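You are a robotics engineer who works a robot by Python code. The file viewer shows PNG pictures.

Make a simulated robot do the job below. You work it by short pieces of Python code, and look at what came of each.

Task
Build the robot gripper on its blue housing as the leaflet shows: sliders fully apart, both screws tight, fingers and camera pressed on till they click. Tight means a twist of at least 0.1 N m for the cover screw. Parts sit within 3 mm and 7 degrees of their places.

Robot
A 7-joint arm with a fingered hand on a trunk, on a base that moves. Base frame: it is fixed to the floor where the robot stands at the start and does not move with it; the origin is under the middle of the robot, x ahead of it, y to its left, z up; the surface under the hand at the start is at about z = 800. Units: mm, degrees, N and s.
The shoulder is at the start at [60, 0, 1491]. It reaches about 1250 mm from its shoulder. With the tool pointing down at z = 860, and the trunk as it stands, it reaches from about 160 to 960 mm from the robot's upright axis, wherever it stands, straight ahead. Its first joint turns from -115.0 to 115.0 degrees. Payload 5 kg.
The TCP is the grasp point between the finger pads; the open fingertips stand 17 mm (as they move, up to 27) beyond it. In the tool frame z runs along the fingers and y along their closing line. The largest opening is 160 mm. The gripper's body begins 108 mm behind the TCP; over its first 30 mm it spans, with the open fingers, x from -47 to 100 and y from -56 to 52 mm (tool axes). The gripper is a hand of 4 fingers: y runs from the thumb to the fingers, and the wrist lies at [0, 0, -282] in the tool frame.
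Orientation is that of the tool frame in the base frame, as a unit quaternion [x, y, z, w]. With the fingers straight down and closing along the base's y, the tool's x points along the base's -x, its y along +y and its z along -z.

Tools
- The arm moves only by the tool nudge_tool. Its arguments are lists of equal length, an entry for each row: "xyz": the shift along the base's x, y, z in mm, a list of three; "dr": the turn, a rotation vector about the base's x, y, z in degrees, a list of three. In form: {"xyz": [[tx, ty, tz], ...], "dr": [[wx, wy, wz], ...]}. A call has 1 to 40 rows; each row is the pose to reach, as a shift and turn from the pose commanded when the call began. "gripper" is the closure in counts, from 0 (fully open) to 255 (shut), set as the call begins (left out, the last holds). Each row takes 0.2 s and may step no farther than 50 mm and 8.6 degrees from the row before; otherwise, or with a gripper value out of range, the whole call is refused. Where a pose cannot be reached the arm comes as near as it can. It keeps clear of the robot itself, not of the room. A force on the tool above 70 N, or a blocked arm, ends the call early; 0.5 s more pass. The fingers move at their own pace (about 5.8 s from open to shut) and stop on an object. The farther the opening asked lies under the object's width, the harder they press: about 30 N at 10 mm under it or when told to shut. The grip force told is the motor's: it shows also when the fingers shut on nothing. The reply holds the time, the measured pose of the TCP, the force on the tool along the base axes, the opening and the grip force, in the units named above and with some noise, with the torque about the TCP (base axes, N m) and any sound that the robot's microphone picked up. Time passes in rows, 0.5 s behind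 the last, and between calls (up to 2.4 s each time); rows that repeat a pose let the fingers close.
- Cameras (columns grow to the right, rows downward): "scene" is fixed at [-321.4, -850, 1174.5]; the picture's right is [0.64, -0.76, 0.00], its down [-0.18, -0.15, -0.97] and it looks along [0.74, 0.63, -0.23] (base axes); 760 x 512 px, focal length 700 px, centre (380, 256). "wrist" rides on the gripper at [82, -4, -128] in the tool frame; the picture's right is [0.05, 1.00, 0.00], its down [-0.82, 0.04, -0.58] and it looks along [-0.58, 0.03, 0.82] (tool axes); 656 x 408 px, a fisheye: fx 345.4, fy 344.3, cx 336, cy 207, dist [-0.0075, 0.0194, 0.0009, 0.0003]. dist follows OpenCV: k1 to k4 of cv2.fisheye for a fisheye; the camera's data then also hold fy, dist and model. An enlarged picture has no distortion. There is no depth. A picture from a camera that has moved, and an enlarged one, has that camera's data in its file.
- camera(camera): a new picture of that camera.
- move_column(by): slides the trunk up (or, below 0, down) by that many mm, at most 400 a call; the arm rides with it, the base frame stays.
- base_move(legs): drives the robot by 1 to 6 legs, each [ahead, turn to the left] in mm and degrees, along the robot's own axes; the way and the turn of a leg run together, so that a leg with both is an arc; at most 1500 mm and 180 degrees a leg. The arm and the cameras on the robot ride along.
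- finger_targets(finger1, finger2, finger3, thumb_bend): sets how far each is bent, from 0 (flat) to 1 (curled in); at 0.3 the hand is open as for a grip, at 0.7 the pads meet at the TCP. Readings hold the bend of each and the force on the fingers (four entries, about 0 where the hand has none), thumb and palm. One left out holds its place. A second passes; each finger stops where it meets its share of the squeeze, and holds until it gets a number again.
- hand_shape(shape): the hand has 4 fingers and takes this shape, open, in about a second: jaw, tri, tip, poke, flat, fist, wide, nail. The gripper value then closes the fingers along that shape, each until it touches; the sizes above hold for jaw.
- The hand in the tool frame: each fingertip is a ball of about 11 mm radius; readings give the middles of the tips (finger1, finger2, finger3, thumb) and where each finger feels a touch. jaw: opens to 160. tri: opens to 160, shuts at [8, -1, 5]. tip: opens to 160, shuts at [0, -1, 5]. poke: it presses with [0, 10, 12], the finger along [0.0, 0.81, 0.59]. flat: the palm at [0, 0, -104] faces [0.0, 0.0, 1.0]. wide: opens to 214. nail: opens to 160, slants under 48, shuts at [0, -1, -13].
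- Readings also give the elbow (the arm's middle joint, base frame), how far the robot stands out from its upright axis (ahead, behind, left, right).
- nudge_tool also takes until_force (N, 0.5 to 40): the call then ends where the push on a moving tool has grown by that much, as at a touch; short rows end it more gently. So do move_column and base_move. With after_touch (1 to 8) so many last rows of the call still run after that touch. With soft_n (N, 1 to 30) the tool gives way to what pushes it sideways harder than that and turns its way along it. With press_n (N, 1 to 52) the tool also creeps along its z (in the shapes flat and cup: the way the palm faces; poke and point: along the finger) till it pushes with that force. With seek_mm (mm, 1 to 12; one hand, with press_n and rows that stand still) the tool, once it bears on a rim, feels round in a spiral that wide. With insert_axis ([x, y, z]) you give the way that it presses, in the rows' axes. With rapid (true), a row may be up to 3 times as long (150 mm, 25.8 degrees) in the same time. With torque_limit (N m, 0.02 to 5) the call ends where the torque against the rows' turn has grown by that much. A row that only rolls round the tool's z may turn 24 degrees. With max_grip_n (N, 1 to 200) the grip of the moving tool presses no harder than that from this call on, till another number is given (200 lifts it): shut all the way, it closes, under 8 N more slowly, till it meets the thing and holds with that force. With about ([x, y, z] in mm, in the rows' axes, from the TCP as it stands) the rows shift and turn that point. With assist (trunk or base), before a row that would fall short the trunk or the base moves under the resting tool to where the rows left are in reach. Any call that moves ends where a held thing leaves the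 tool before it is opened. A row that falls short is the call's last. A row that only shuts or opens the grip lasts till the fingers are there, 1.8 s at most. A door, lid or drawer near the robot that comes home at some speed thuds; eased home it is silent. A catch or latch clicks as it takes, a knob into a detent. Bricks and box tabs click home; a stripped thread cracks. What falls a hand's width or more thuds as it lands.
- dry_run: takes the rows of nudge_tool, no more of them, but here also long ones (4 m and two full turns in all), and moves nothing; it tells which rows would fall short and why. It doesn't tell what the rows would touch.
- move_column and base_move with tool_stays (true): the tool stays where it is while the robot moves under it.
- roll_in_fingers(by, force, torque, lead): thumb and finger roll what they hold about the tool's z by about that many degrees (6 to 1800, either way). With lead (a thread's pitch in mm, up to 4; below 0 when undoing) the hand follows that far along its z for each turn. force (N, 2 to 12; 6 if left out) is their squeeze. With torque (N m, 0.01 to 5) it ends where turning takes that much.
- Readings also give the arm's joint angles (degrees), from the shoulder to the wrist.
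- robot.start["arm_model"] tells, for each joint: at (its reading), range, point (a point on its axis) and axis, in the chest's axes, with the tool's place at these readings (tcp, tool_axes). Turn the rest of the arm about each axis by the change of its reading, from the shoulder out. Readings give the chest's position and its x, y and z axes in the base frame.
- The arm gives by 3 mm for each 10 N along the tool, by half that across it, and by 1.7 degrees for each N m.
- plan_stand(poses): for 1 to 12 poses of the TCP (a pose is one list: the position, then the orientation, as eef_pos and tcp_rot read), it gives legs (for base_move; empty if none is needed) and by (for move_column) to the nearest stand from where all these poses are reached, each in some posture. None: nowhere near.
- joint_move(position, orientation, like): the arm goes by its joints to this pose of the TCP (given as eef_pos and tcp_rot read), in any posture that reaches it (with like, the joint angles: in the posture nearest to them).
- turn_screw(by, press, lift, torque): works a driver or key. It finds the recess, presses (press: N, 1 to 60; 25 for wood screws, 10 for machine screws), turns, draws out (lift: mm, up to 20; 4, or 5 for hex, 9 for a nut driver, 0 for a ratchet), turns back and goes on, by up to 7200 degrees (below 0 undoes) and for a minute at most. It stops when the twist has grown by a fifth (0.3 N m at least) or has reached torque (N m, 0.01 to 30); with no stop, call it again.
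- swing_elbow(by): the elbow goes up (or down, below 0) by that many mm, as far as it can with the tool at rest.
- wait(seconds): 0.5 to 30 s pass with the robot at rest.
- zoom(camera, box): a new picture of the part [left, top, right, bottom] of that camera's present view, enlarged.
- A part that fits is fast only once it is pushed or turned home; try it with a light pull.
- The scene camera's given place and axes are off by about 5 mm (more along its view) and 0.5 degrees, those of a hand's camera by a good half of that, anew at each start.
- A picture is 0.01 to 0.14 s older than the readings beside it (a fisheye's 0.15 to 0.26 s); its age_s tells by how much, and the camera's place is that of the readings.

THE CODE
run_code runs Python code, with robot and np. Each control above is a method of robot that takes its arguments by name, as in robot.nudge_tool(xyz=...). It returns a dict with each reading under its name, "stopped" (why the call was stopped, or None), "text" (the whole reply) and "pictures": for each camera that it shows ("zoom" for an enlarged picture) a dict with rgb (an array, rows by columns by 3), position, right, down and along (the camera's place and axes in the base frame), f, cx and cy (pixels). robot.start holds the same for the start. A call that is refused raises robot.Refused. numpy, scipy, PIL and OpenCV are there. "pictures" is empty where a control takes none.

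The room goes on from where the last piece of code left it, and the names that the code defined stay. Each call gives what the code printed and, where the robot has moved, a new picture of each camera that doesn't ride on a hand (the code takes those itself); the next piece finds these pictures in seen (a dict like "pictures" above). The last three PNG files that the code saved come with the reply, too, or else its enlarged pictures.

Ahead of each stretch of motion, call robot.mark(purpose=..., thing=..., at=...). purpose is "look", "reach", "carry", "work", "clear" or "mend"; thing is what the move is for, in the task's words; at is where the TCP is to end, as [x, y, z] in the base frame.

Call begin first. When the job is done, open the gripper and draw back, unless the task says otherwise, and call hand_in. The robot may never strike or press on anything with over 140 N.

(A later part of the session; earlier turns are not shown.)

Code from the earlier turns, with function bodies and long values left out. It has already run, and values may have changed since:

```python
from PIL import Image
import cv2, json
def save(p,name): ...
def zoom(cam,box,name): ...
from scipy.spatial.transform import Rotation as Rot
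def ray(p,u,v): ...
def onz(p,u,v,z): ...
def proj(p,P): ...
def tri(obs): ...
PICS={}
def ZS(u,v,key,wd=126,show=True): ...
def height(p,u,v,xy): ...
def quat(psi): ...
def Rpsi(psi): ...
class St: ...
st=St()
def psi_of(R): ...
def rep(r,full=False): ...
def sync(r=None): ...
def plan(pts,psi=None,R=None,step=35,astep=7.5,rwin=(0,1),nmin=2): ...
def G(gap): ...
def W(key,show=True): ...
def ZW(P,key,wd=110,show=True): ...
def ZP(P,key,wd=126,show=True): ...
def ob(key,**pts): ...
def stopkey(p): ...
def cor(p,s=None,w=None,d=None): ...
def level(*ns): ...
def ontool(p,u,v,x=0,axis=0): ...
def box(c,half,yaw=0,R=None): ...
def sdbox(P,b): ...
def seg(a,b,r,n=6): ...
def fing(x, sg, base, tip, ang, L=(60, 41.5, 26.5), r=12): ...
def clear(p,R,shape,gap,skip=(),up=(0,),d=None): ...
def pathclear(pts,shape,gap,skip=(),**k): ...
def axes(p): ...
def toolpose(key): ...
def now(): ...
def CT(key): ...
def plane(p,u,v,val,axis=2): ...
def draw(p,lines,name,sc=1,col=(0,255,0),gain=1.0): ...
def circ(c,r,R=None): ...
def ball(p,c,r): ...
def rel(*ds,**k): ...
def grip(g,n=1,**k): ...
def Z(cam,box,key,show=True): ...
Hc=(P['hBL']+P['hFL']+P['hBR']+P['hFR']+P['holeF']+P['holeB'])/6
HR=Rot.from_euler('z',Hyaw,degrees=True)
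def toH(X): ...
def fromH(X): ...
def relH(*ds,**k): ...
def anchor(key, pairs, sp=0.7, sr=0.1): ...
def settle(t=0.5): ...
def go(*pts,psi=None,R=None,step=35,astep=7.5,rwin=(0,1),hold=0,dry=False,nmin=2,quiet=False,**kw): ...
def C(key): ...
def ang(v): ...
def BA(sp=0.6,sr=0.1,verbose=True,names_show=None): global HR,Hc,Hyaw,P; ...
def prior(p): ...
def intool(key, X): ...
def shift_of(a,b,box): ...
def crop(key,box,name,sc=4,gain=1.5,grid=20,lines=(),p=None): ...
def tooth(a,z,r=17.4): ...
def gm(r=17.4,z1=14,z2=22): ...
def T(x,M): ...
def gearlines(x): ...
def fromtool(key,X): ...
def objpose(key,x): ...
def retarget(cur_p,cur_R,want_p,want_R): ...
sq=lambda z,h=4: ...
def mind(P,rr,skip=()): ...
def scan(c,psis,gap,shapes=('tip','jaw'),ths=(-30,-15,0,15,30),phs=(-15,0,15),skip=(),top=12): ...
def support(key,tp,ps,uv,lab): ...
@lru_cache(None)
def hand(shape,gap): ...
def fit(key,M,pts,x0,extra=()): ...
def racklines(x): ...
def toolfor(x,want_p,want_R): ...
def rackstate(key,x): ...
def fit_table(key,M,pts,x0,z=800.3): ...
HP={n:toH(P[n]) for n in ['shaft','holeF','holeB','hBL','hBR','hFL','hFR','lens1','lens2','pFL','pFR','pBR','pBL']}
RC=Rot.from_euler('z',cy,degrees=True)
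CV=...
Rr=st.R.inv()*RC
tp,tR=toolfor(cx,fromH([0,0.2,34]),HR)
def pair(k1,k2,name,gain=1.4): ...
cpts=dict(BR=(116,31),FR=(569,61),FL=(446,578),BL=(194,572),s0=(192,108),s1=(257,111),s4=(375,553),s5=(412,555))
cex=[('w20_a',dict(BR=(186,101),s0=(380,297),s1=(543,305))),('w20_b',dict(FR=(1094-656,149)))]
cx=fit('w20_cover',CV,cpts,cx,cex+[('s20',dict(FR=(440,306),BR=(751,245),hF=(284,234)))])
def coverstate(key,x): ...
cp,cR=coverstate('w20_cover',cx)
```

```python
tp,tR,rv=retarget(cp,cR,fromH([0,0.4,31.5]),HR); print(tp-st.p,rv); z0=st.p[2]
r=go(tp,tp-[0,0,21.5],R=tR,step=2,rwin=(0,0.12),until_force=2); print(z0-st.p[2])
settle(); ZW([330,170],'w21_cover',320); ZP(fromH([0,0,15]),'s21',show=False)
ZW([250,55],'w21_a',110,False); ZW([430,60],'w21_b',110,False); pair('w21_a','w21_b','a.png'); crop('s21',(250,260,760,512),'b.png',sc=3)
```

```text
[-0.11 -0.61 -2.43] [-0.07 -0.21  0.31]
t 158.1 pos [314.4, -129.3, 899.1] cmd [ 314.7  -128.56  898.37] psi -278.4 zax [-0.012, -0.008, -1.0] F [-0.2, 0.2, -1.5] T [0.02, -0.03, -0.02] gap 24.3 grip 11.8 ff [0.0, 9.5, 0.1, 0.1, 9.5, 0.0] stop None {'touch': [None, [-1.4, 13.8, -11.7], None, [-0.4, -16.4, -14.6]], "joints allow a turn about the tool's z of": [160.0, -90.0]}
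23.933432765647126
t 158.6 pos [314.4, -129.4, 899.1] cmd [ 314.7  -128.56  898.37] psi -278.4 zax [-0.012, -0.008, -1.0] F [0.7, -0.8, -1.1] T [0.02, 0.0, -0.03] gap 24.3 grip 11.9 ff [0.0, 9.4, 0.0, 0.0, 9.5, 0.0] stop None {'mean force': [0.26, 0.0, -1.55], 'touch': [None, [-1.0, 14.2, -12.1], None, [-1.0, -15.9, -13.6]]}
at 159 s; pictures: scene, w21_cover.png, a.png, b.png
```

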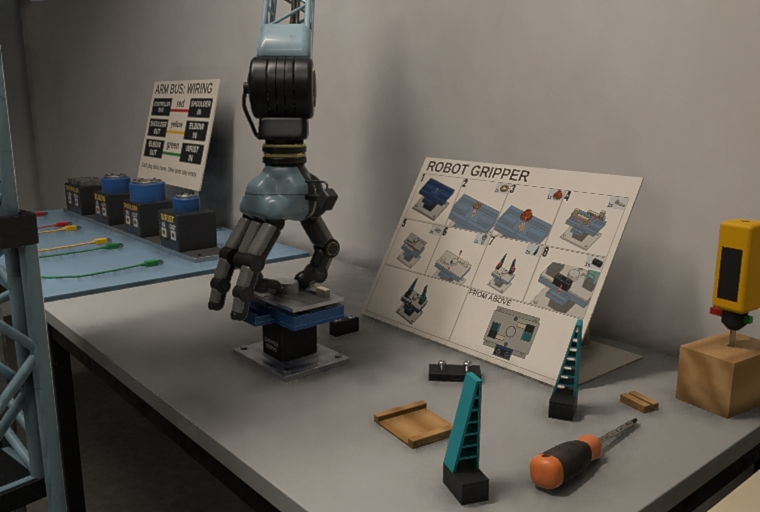

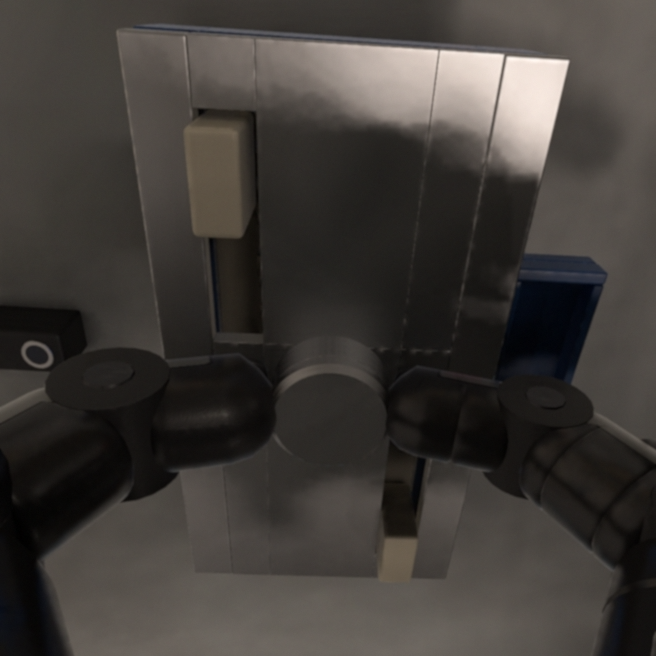

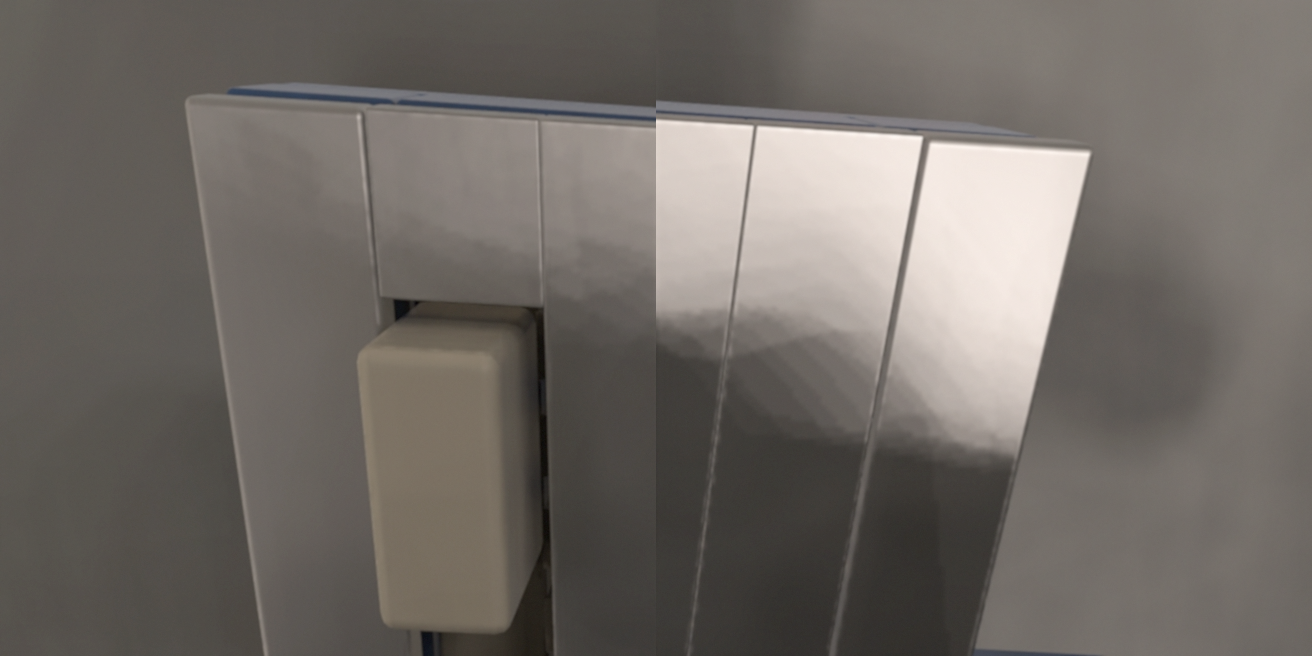

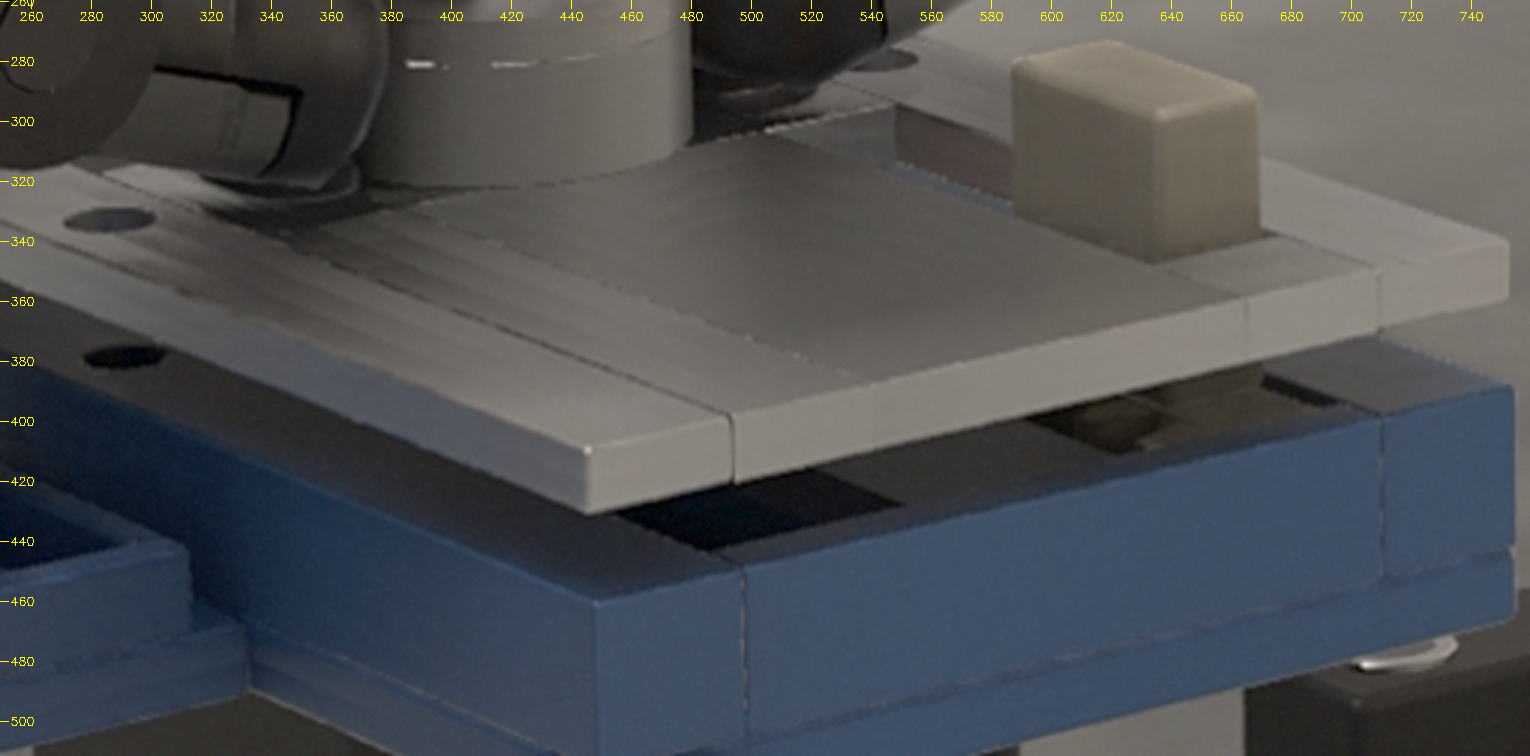

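```python
post2c=[28.38,-41.25,23.2]
anchor('w21_cover',[('w21_a',(227,89),HP['hBR']),('w21_cover',(38,355),HP['lens1']),('w21_a',(397,99),[28.9,-74.6,0]),('w21_a',(381,629),[28.38,-41.4,23.2]),('w21_a',(508,634),[18.5,-41.5,23.2])])
cx2=fit('w21_cover',CV,cpts,cx,[('w21_a',cex[0][1]),('w21_b',cex[1][1]),('s21',dict(FR=(445.5,409),BR=(752,340),hF=(286,333),hB=(541,279)))])
cp,cR=coverstate('w21_cover',cx2)
s=C('s21'); print(proj(s,fromH([HP['hFR'],HP['hBR'],HP['holeF']])))
for n,uv in dict(hFR=(445.5,409),hBR=(752,340),holeF=(286,333),holeB=(541,279)).items():
    X=height(s,*uv,fromH(HP[n])); print(n,toH(X)-HP[n])
```

```text
anchor [-0.24  0.31 -0.99  0.04 -0.07 -0.07] res [ 1.1 -0.3 -1.6 -0.1 -1.2  1.  -1.  -0.8  1.5  0.1]
fit [  -0.02   -1.24   -1.93  128.07 -127.52   -0.86] rms 1.58 max 4.7
cover [-0.76  0.35 10.72] [-0.33 -0.27  0.28]
[[450.21 459.63]
 [754.19 388.36]
 [291.54 379.07]]
hFR [-0.65  0.42 11.45]
hBR [-0.35  0.27 11.5 ]
holeF [-0.81  0.49 11.05]
holeB [-0.67  0.46 11.4 ]
at 159 s; pictures: none, as the robot has not moved
```

```python
r=relH([0.65,-0.2,-4.6],R=Rot.from_euler('z',-0.2,degrees=True)*st.R,step=2,until_force=2)
settle(); ZW([330,170],'w22_cover',320,False); ZP(fromH([0,0,15]),'s22',show=False)
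ZW([250,55],'w22_a',110,False); ZW([430,60],'w22_b',110,False); pair('w22_a','w22_b','a.png'); crop('s22',(250,260,760,512),'b.png',sc=3)
print(shift_of('w21_a','w22_a',(365,355,505,640)),shift_of('s21','s22',(430,400,520,432)),shift_of('s21','s22',(690,335,758,362)),shift_of('s21','s22',(262,324,312,344)))
```

```text
t 159.8 pos [315.5, -129.9, 894.6] cmd [ 315.31 -128.86  893.77] psi -278.4 zax [-0.012, -0.008, -1.0] F [-0.4, -0.9, -1.0] T [0.04, 0.03, -0.03] gap 24.3 grip 11.5 ff [0.0, 9.7, 0.0, 0.0, 9.6, 0.1] stop None {'touch': [None, [-1.1, 14.1, -11.6], None, [-1.1, -15.7, -14.9]], "joints allow a turn about the tool's z of": [160.0, -90.0]}
t 160.3 pos [315.5, -129.9, 894.6] cmd [ 315.31 -128.86  893.77] psi -278.4 zax [-0.012, -0.008, -1.0] F [0.8, -0.1, -1.7] T [-0.02, 0.02, -0.01] gap 24.3 grip 12.6 ff [0.1, 9.6, 0.0, 0.0, 9.6, 0.0] stop None {'mean force': [-0.01, 0.41, -2.18], 'touch': [None, [-1.5, 14.0, -11.9], None, [-0.5, -16.1, -14.5]]}
(array([-3, 13]), 0.9512650370597839) (array([ 2, 19]), 0.9638232588768005) (array([ 1, 19]), 0.9327675104141235) (array([ 2, 19]), 0.9842857122421265)
at 160 s; pictures: scene, a.png, b.png
```

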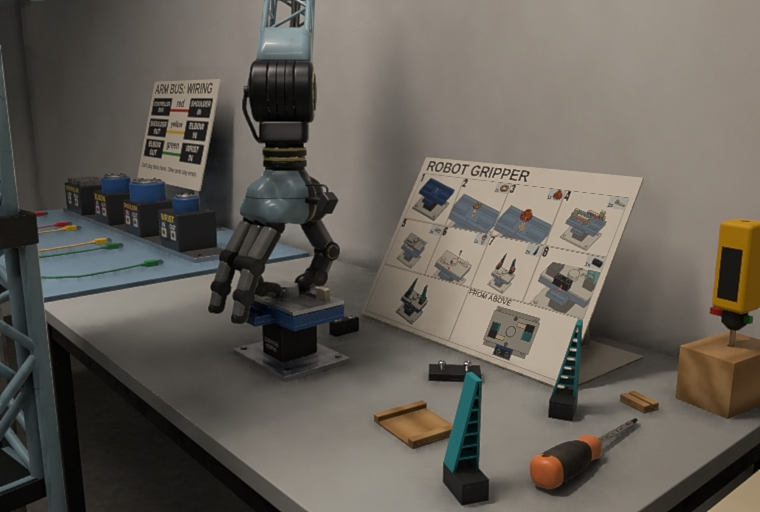

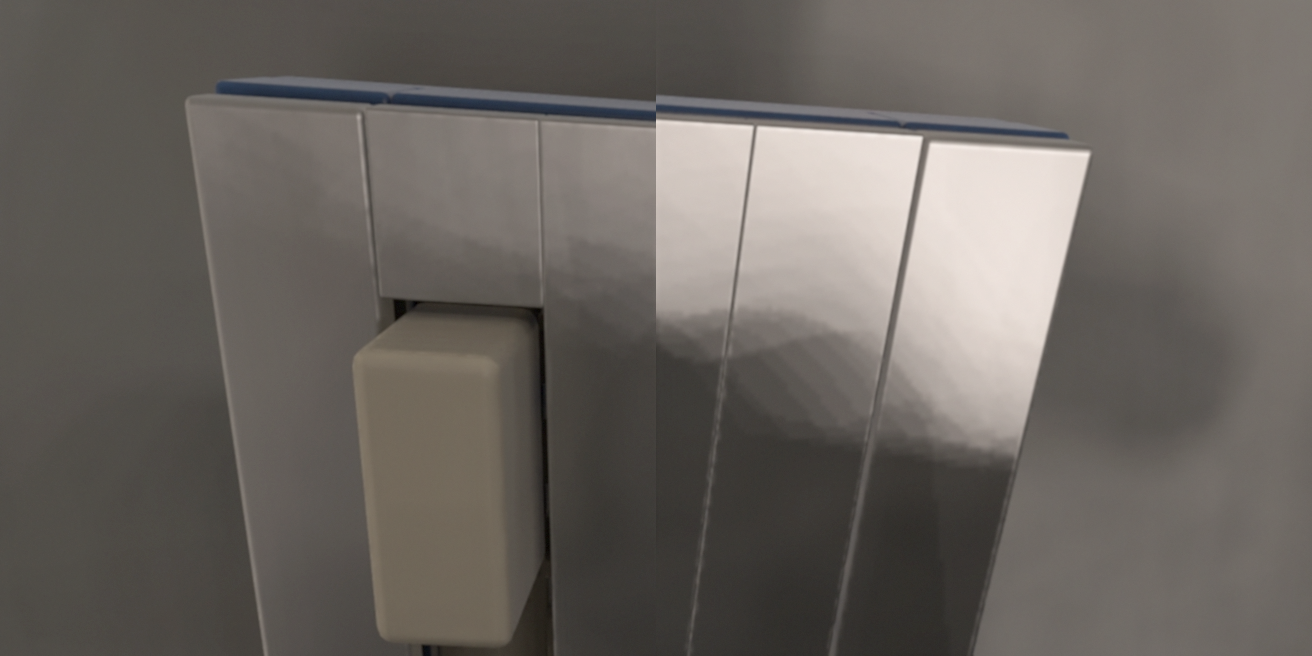

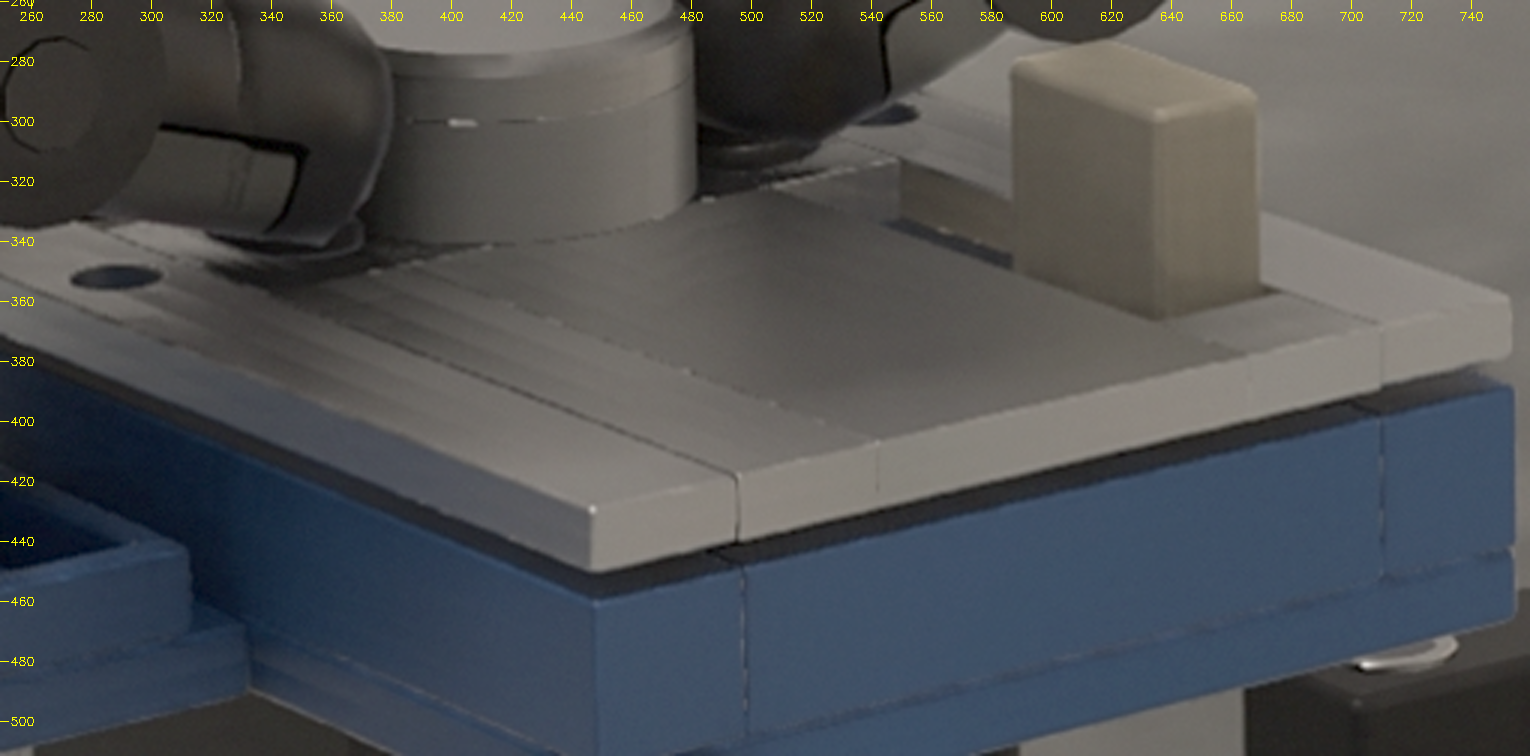

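```python
anchor('w22_cover',[('w22_a',(216,82),HP['hBR']),('w22_b',(1071-656,134),HP['hFR']),('w22_a',(391,93),[28.9,-74.6,0]),('w22_a',(378,642),[28.38,-41.4,23.2]),('w22_a',(508,647),[18.5,-41.5,23.2])])
cx2=fit('w22_cover',CV,cpts,cx,[('w22_a',cex[0][1]),('w22_b',cex[1][1]),('s22',dict(FR=(447.5,429),BR=(753,359),hF=(288,352),hB=(542,298)))])
cp,cR=coverstate('w22_cover',cx2)
print(toH([onz(C('w22_a'),186,101,Hc[2]+6.7),onz(C('w22_b'),1094-656,149,Hc[2]+6.7)]))
```

```text
anchor [ 0.14  0.39 -1.29  0.06  0.02 -0.15] res [ 0.9 -0.4 -0.3  0.4 -0.   0.2 -2.4 -0.6  1.8  0.3]
fit [  -0.03   -1.25   -1.76  128.04 -127.52   -0.88] rms 1.34 max 4.4
cover [-0.13  0.92  6.11] [-0.27 -0.17  0.26]
[[ 41.96 -73.54   6.7 ]
 [-41.28 -73.99   6.7 ]]
at 160 s; pictures: none, as the robot has not moved
```

```python
r=relH([0.05,-0.7,-0.5],[0.05,-0.7,-3.5],R=Rot.from_euler('z',-0.15,degrees=True)*st.R,rwin=(0,0.25),step=1,until_force=3)
settle(); ZW([330,170],'w23_cover',320,False); ZP(fromH([0,0,15]),'s23',show=False)
ZW([250,55],'w23_a',110,False); ZW([430,60],'w23_b',110,False); pair('w23_a','w23_b','a.png'); crop('s23',(250,260,760,512),'b.png',sc=3)
```

```text
t 161.9 pos [315.3, -131.6, 892.8] cmd [ 315.25 -129.56  892.78] psi -279.1 zax [-0.015, -0.005, -1.0] F [0.3, 0.0, -1.0] T [0.0, -0.01, -0.01] gap 24.3 grip 11.6 ff [0.0, 9.7, 0.0, 0.1, 9.7, 0.1] stop stopped in row 5: the force on the tool changed by as much as was asked; the commanded pose now lies on the row's line, as far along as the tool got {'touch': [None, [-2.0, 13.8, -12.4], None, [-1.1, -15.9, -14.1]], "joints allow a turn about the tool's z of": [160.0, -90.0], 'stopped in row 5': "the force on the tool changed by as much as was asked; the commanded pose now lies on the row's line, as far along as the tool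 got"}
t 162.4 pos [315.4, -131.6, 892.8] cmd [ 315.25 -129.56  892.78] psi -279.1 zax [-0.015, -0.005, -1.0] F [0.4, -0.5, -1.9] T [0.01, 0.0, 0.0] gap 24.3 grip 12.0 ff [0.0, 9.6, 0.0, 0.1, 9.6, 0.0] stop None {'mean force': [0.35, 0.22, -1.64], 'touch': [None, [-0.5, 14.2, -11.7], None, [-0.6, -15.9, -14.5]]}
at 162 s; pictures: scene, a.png, b.png
```

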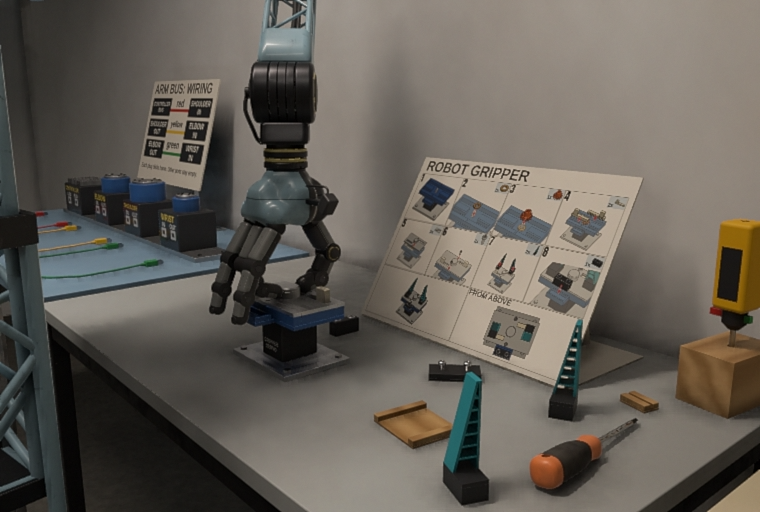

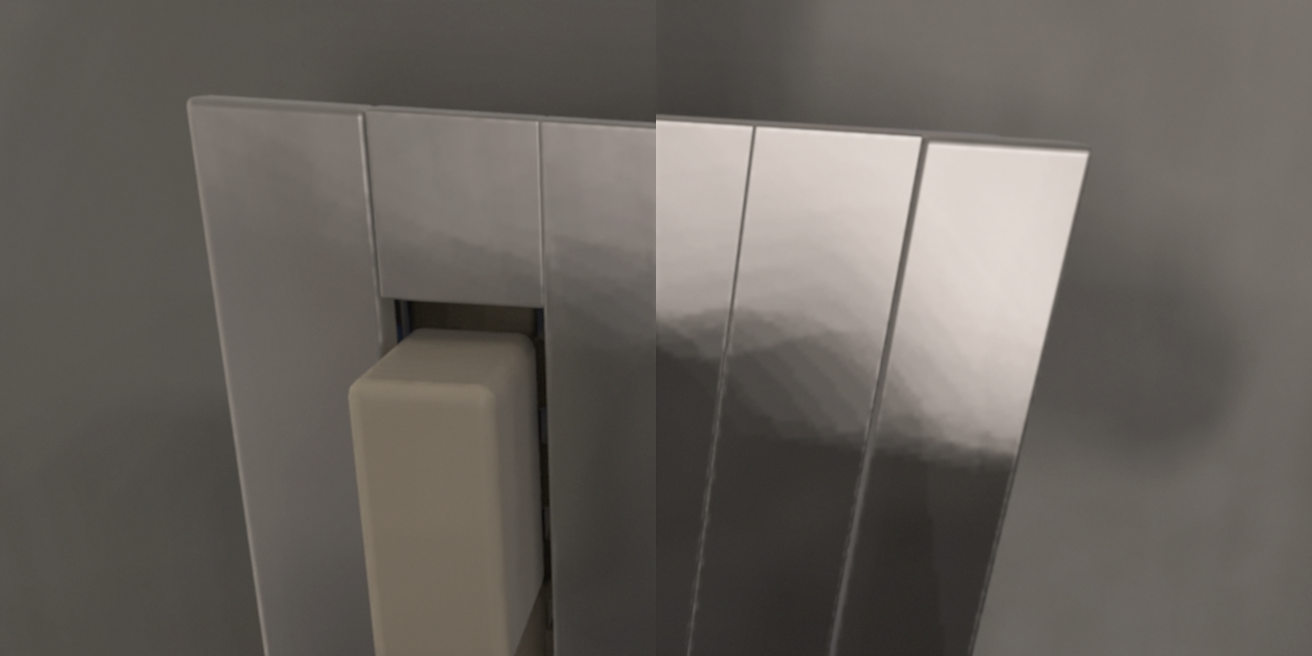

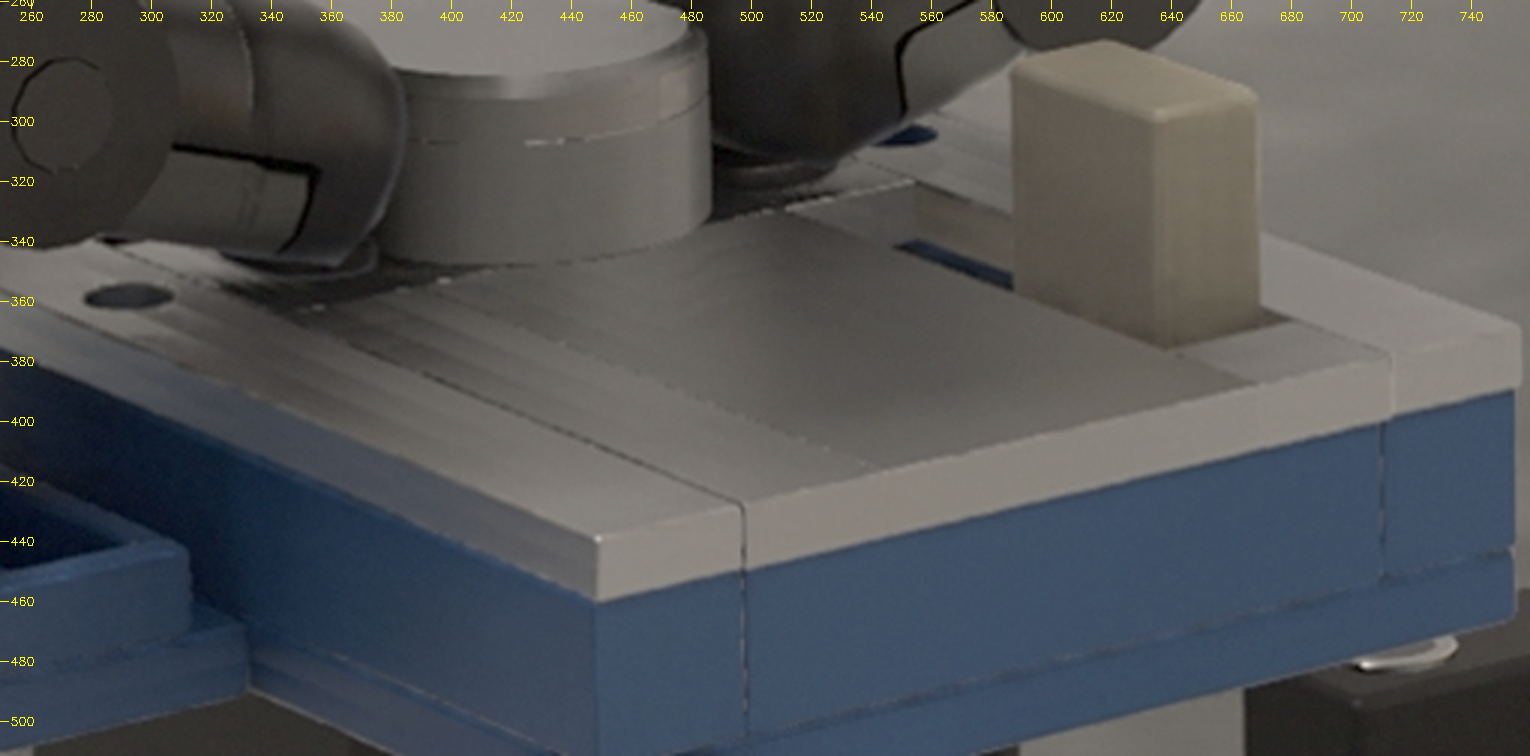

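```python
p=C('w22_a'); pa=toH(onz(p,353,361,Hc[2]+23.2)); pb=toH(onz(p,499,367,Hc[2]+23.2))
sh=shift_of('w22_a','w23_a',(360,345,510,400)); sl=shift_of('w21_cover','w23_cover',(18,337,58,373)); print(sh,sl)
anchor('w23_cover',[('w23_a',np.array((353,361))+sh[0],pa),('w23_a',np.array((499,367))+sh[0],pb),('w23_cover',np.array((38,355))+sl[0],HP['lens1'])])
cx2=fit('w23_cover',CV,cpts,cx,[('w23_a',dict(BR=(187,102),s0=(380,297),s1=(544,305))),('w23_b',dict(FR=(1091-656,151))),('s23',dict(FR=(449,439),BR=(757,368),hF=(292.5,358.5),hB=(548,304.5)))])
cp,cR=coverstate('w23_cover',cx2); print(toH(fromtool('w23_cover',T(cx2,[CV['hF'],CV['hB']]))))
s=C('s23'); print(proj(s,fromH(np.array([HP['hFR'],HP['hBR'],HP['holeF'],HP['holeB']])+[0,0,5])))
ZW([385,275],'w23_c',70)
```

```text
(array([-4, 30]), 0.9768630862236023) (array([-2, 12]), 0.9804531335830688)
anchor [-0.34  0.59 -0.41 -0.03 -0.   -0.05] res [ 0.5  0.9 -0.3 -0.7 -0.8 -0.9]
fit [  -0.13   -1.31   -1.3   128.2  -127.62   -0.77] rms 1.06 max 3.3
cover [ 0.24 -0.53  5.02] [-0.08 -0.27 -0.31]
[[-35.31  -0.34   4.86]
 [ 35.79  -0.72   5.19]]
[[449.62 437.56]
 [753.98 367.41]
 [290.81 358.25]
 [544.7  304.66]]
at 162 s; pictures: w23_c.png
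```

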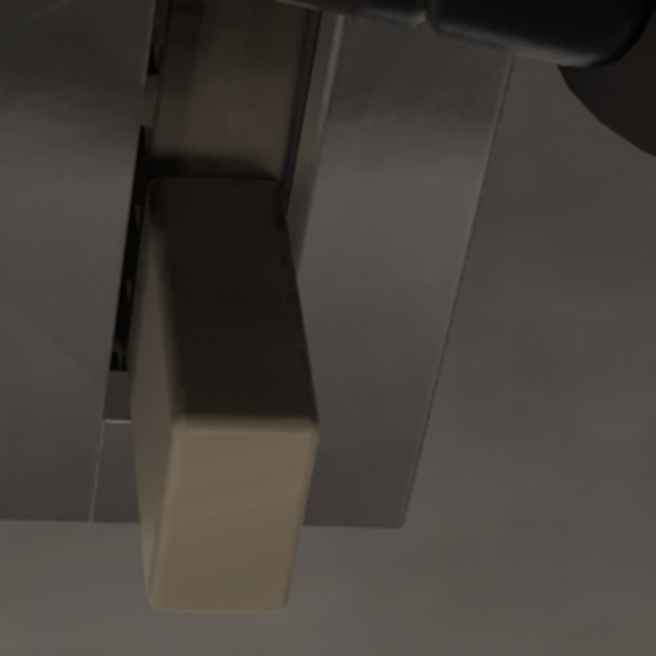

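```python
def shift_sub(a,b,box,rad=40):
    x0,y0,x1,y1=box; A=PICS[a]['rgb'].astype(np.float32); B=PICS[b]['rgb'].astype(np.float32)
    X0,Y0=max(x0-rad,0),max(y0-rad,0)
    m=cv2.matchTemplate(B[Y0:y1+rad,X0:x1+rad],A[y0:y1,x0:x1],cv2.TM_CCOEFF_NORMED); _,s,_,(i,j)=cv2.minMaxLoc(m); d=np.array([i,j],float)
    if 0<i<m.shape[1]-1: d[0]+=0.5*(m[j,i-1]-m[j,i+1])/(m[j,i-1]-2*m[j,i]+m[j,i+1])
    if 0<j<m.shape[0]-1: d[1]+=0.5*(m[j-1,i]-m[j+1,i])/(m[j-1,i]-2*m[j,i]+m[j+1,i])
    return d+[X0-x0,Y0-y0]
def covermeas(t):
    ZW([330,170],t+'_cover',320,False); ZP(fromH([0,0,15]),'s'+t,show=False); ZW([250,55],t+'_a',110,False); ZW([430,60],t+'_b',110,False); ZW([385,275],t+'_c',70,False)
    sh=shift_sub('w23_a',t+'_a',(350,372,505,430)); sl=shift_sub('w21_cover',t+'_cover',(18,337,58,373)); sc=shift_sub('w23_c',t+'_c',(140,540,310,620))
    pc=toH(onz(C('w23_c'),216,611,Hc[2]+23.2))
    anchor(t+'_cover',[(t+'_a',np.array((349,391))+sh,pa),(t+'_a',np.array((495,397))+sh,pb),(t+'_cover',np.array((38,355))+sl,HP['lens1']),(t+'_c',np.array((216,611))+sc,pc)])
    a=shift_sub('w23_a',t+'_a',(180,104,400,200),15); b=shift_sub('w23_b',t+'_b',(240,136,445,200),15); print('in hand',a,b)
    f=lambda q,bx:np.array(q)+shift_sub('s23','s'+t,bx,10)
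    x=fit(t+'_cover',CV,cpts,cx,[(t+'_a',dict(BR=np.array((187,102))+b,s0=np.array((380,297))+b,s1=np.array((544,305))+b)),(t+'_b',dict(FR=np.array((435,151))+b)),('s'+t,dict(FR=f((449,439),(438,425,505,446)),BR=f((757,368),(740,358,759,380)),hF=f((292.5,358.5),(272,351,313,366)),hB=f((548,304.5),(548,298,568,311))))])
    coverstate(t+'_cover',x); print(toH(fromtool(t+'_cover',T(x,[CV['hF'],CV['hB']]))))
    pair(t+'_a',t+'_b','a.png'); crop('s'+t,(250,260,760,512),'b.png',sc=3)
r=relH([-0.2,0.3,0],nmin=1); settle(); covermeas('w24')
```

```text
t 162.7 pos [315.4, -131.6, 892.8] cmd [ 315.1  -129.23  892.78] psi -279.1 zax [-0.015, -0.005, -1.0] F [-0.2, 0.3, -2.0] T [-0.01, 0.0, 0.01] gap 24.3 grip 12.0 ff [0.0, 9.6, 0.0, 0.0, 9.6, 0.0] stop None {'touch': [None, [-1.0, 14.1, -12.0], None, [-1.1, -16.0, -14.1]], "joints allow a turn about the tool's z of": [160.0, -90.0]}
t 163.2 pos [315.4, -131.6, 892.8] cmd [ 315.1  -129.23  892.78] psi -279.1 zax [-0.015, -0.005, -1.0] F [0.3, 0.1, -1.3] T [0.02, 0.01, 0.01] gap 24.3 grip 12.0 ff [0.0, 9.6, 0.0, 0.1, 9.6, 0.0] stop None {'mean force': [-0.14, -0.15, -2.11], 'touch': [None, [-1.3, 13.7, -12.2], None, [-1.1, -16.5, -14.1]]}
anchor [-0.27  0.52 -0.41 -0.03  0.01 -0.05] res [ 0.5  0.9 -0.3 -0.7 -0.6 -1.1 -0.   0. ]
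in hand [-0.03  0.06] [-0.03  0.01]
fit [  -0.12   -1.32   -1.31  128.21 -127.62   -0.79] rms 1.06 max 3.2
cover [ 0.25 -0.53  5.02] [-0.09 -0.27 -0.31]
[[-35.3   -0.34   4.85]
 [ 35.8   -0.72   5.19]]
at 163 s; pictures: scene, a.png, b.png
```

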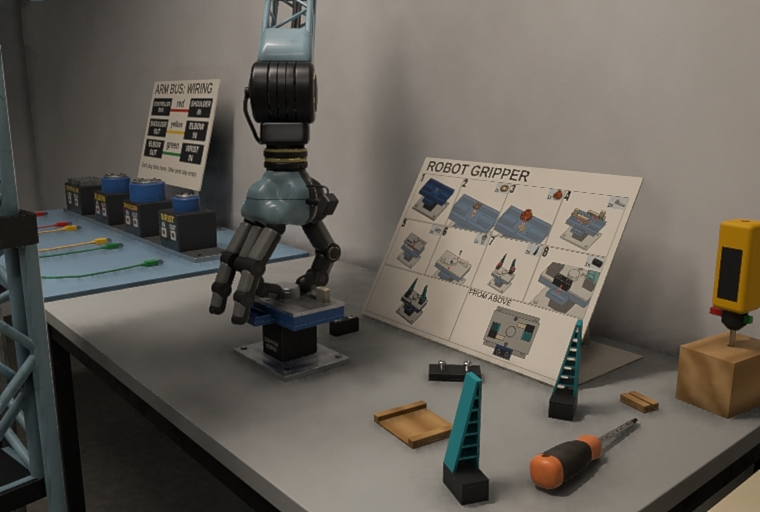

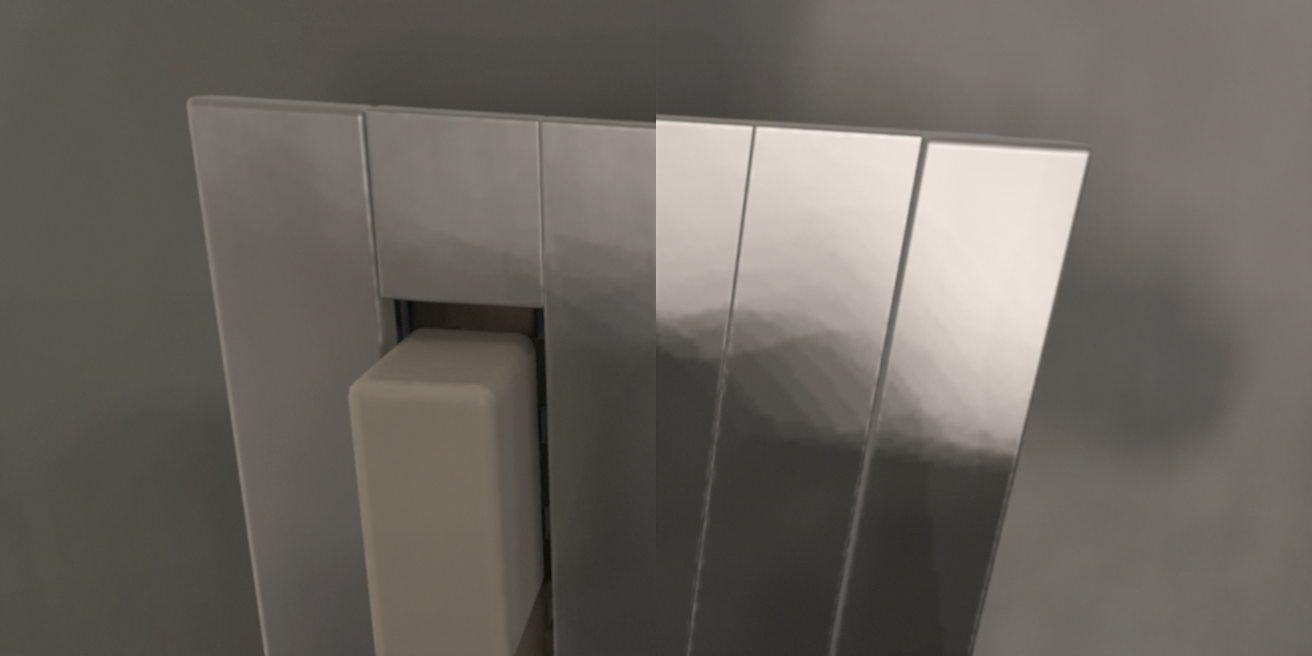

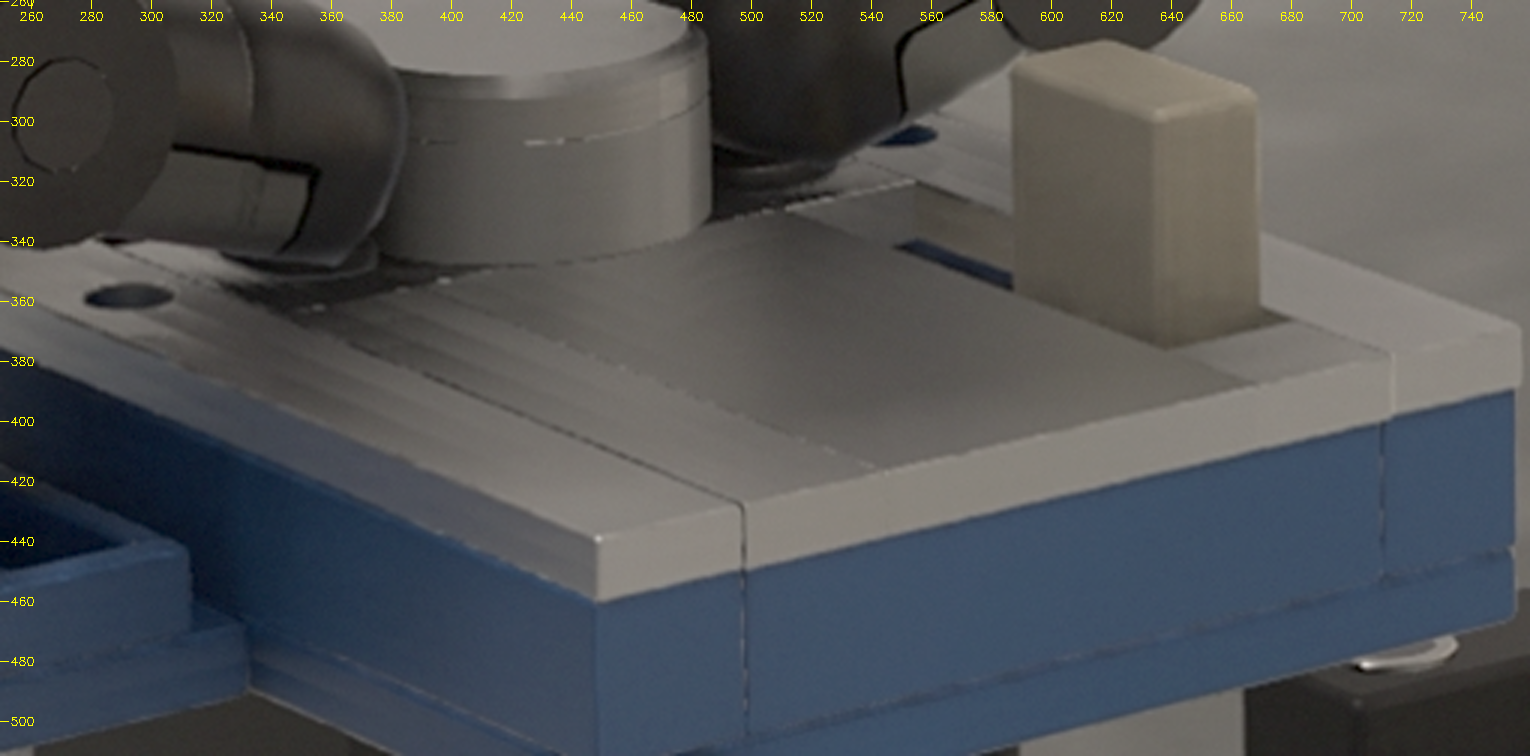

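```python
r=relH([-0.1,0.4,0],R=Rot.from_euler('z',0.25,degrees=True)*st.R,nmin=1); settle(); covermeas('w25')
```

```text
t 163.8 pos [316.2, -130.4, 893.6] cmd [ 315.06 -128.82  892.78] psi -278.4 zax [-0.013, -0.006, -1.0] F [1.2, -1.1, 0.6] T [0.01, 0.0, -0.01] gap 24.3 grip 12.3 ff [0.1, 9.7, 0.0, 0.0, 10.5, 0.0] stop None {'touch': [None, [-0.8, 14.2, -11.8], None, [-0.1, -15.9, -14.2]], "joints allow a turn about the tool's z of": [160.0, -90.0]}
t 164.3 pos [316.2, -130.3, 893.7] cmd [ 315.06 -128.82  892.78] psi -278.4 zax [-0.013, -0.006, -1.0] F [0.2, -0.1, 0.5] T [0.02, 0.0, -0.02] gap 24.3 grip 12.1 ff [0.0, 9.5, 0.0, 0.1, 10.3, 0.0] stop None {'mean force': [0.22, 0.26, 0.65], 'touch': [None, [-1.4, 14.2, -12.5], None, [-0.5, -15.9, -13.7]]}
anchor [-0.49  0.68 -0.33  0.01  0.01 -0.2 ] res [ 0.1  0.1  0.5 -0.1 -0.6 -0.7 -0.5  0.1]
in hand [ 6.11 -3.46] [7.14 4.7 ]
fit [  -0.36   -0.99   -1.33  128.23 -127.45   -0.86] rms 1.84 max 4.7
cover [-0.95  0.58  4.85] [-0.28 -0.23  0.08]
[[-36.5    0.53   4.7 ]
 [ 34.6    0.63   4.99]]
at 164 s; pictures: scene, a.png, b.png
```

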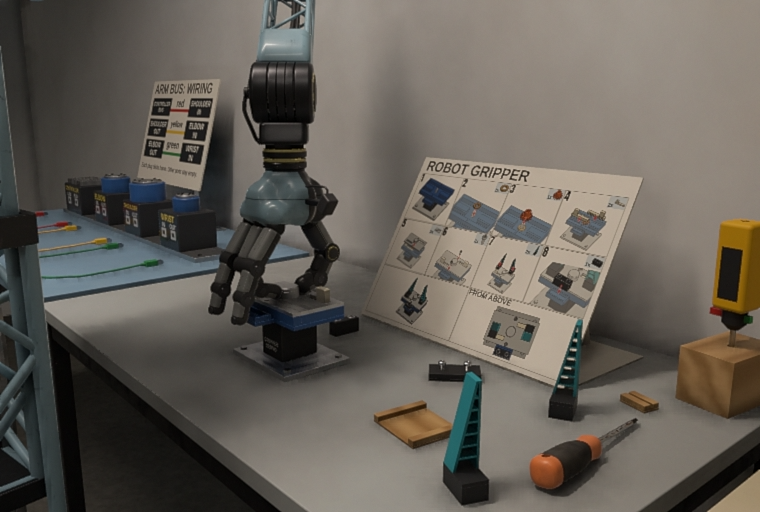

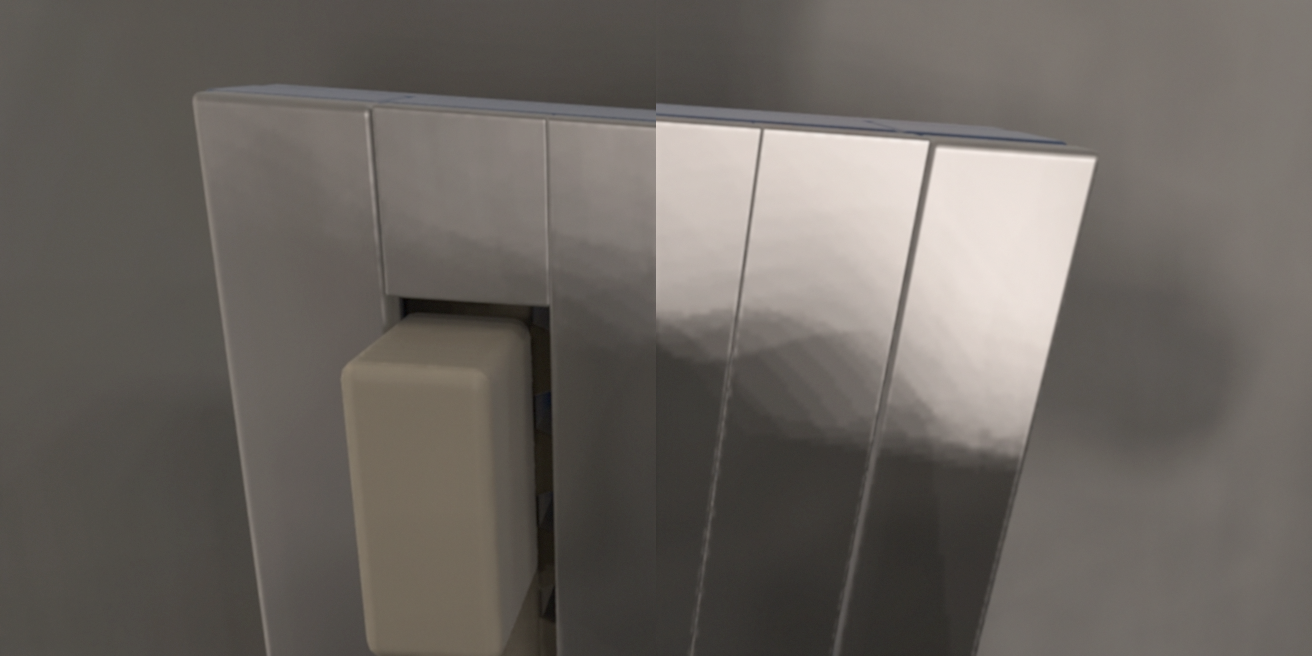

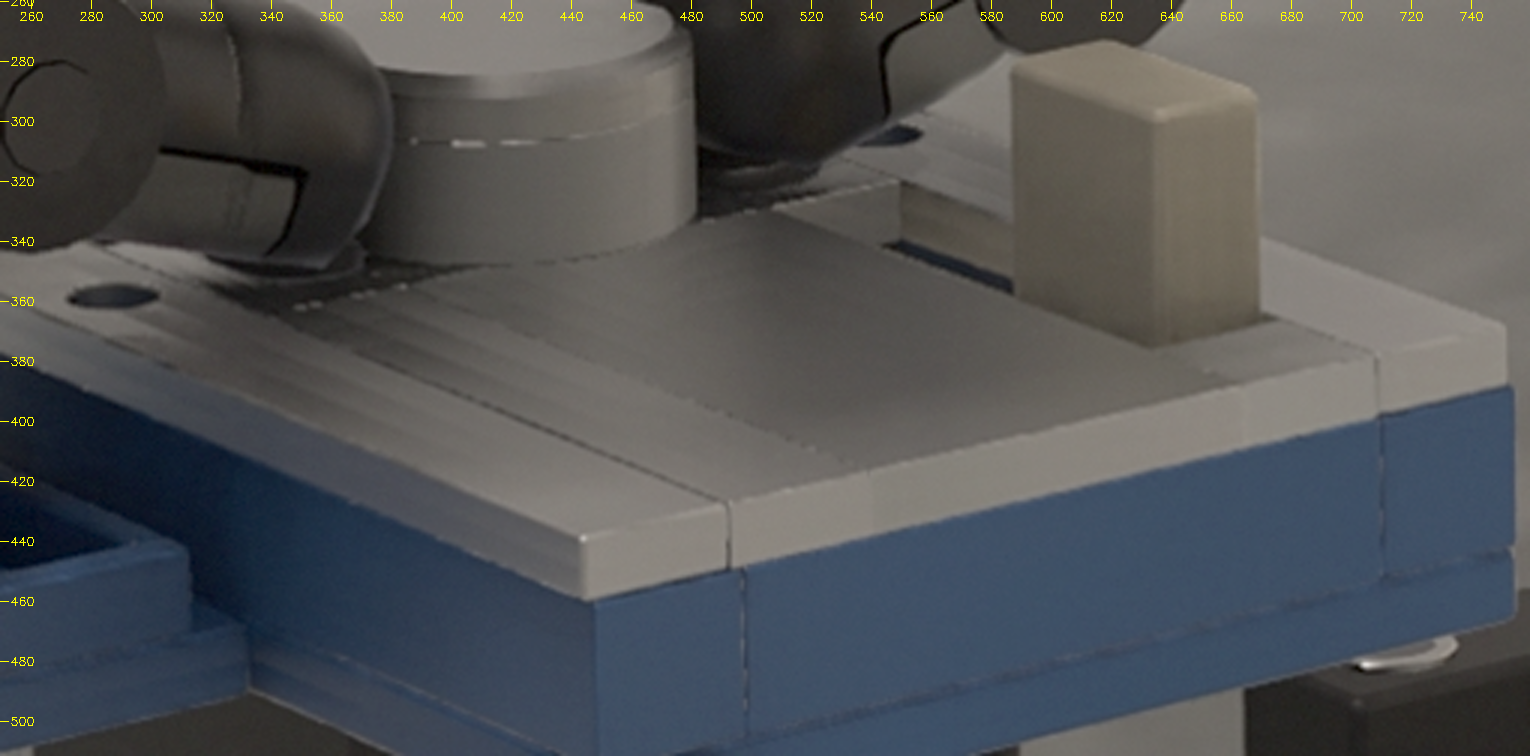

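```python
r=relH([0.5,-0.3,0.4],nmin=1); settle(); covermeas('w26')
```

```text
t 164.6 pos [317.9, -131.8, 893.6] cmd [ 315.51 -129.2   893.18] psi -278.4 zax [-0.013, -0.006, -1.0] F [0.0, -0.2, -1.6] T [0.0, -0.01, -0.02] gap 24.3 grip 11.9 ff [0.1, 9.7, 0.1, 0.0, 9.6, 0.1] stop None {'touch': [None, [-1.4, 13.9, -12.4], None, [-1.3, -15.6, -14.1]], "joints allow a turn about the tool's z of": [160.0, -90.0]}
t 165.1 pos [317.8, -131.9, 893.6] cmd [ 315.51 -129.2   893.18] psi -278.4 zax [-0.013, -0.006, -1.0] F [0.7, -0.3, -2.1] T [0.01, -0.02, 0.03] gap 24.3 grip 12.0 ff [0.1, 9.6, 0.0, 0.0, 9.7, 0.1] stop None {'mean force': [-0.32, -0.03, -1.62], 'touch': [None, [-1.2, 13.8, -11.4], None, [-0.4, -15.9, -13.7]]}
anchor [-0.81  0.48 -0.14  0.    0.02 -0.15] res [ 0.4  0.1  0.  -0.1 -0.7 -0.9 -0.3  0.2]
in hand [-0.01 -0.54] [0.74 0.16]
fit [  -0.13   -1.3    -1.29  128.2  -127.6    -0.79] rms 1.12 max 3.5
cover [ 0.25 -0.1   5.15] [-0.12 -0.25  0.17]
[[-35.3   -0.21   4.99]
 [ 35.8    0.     5.31]]
at 165 s; pictures: scene, a.png, b.png
```

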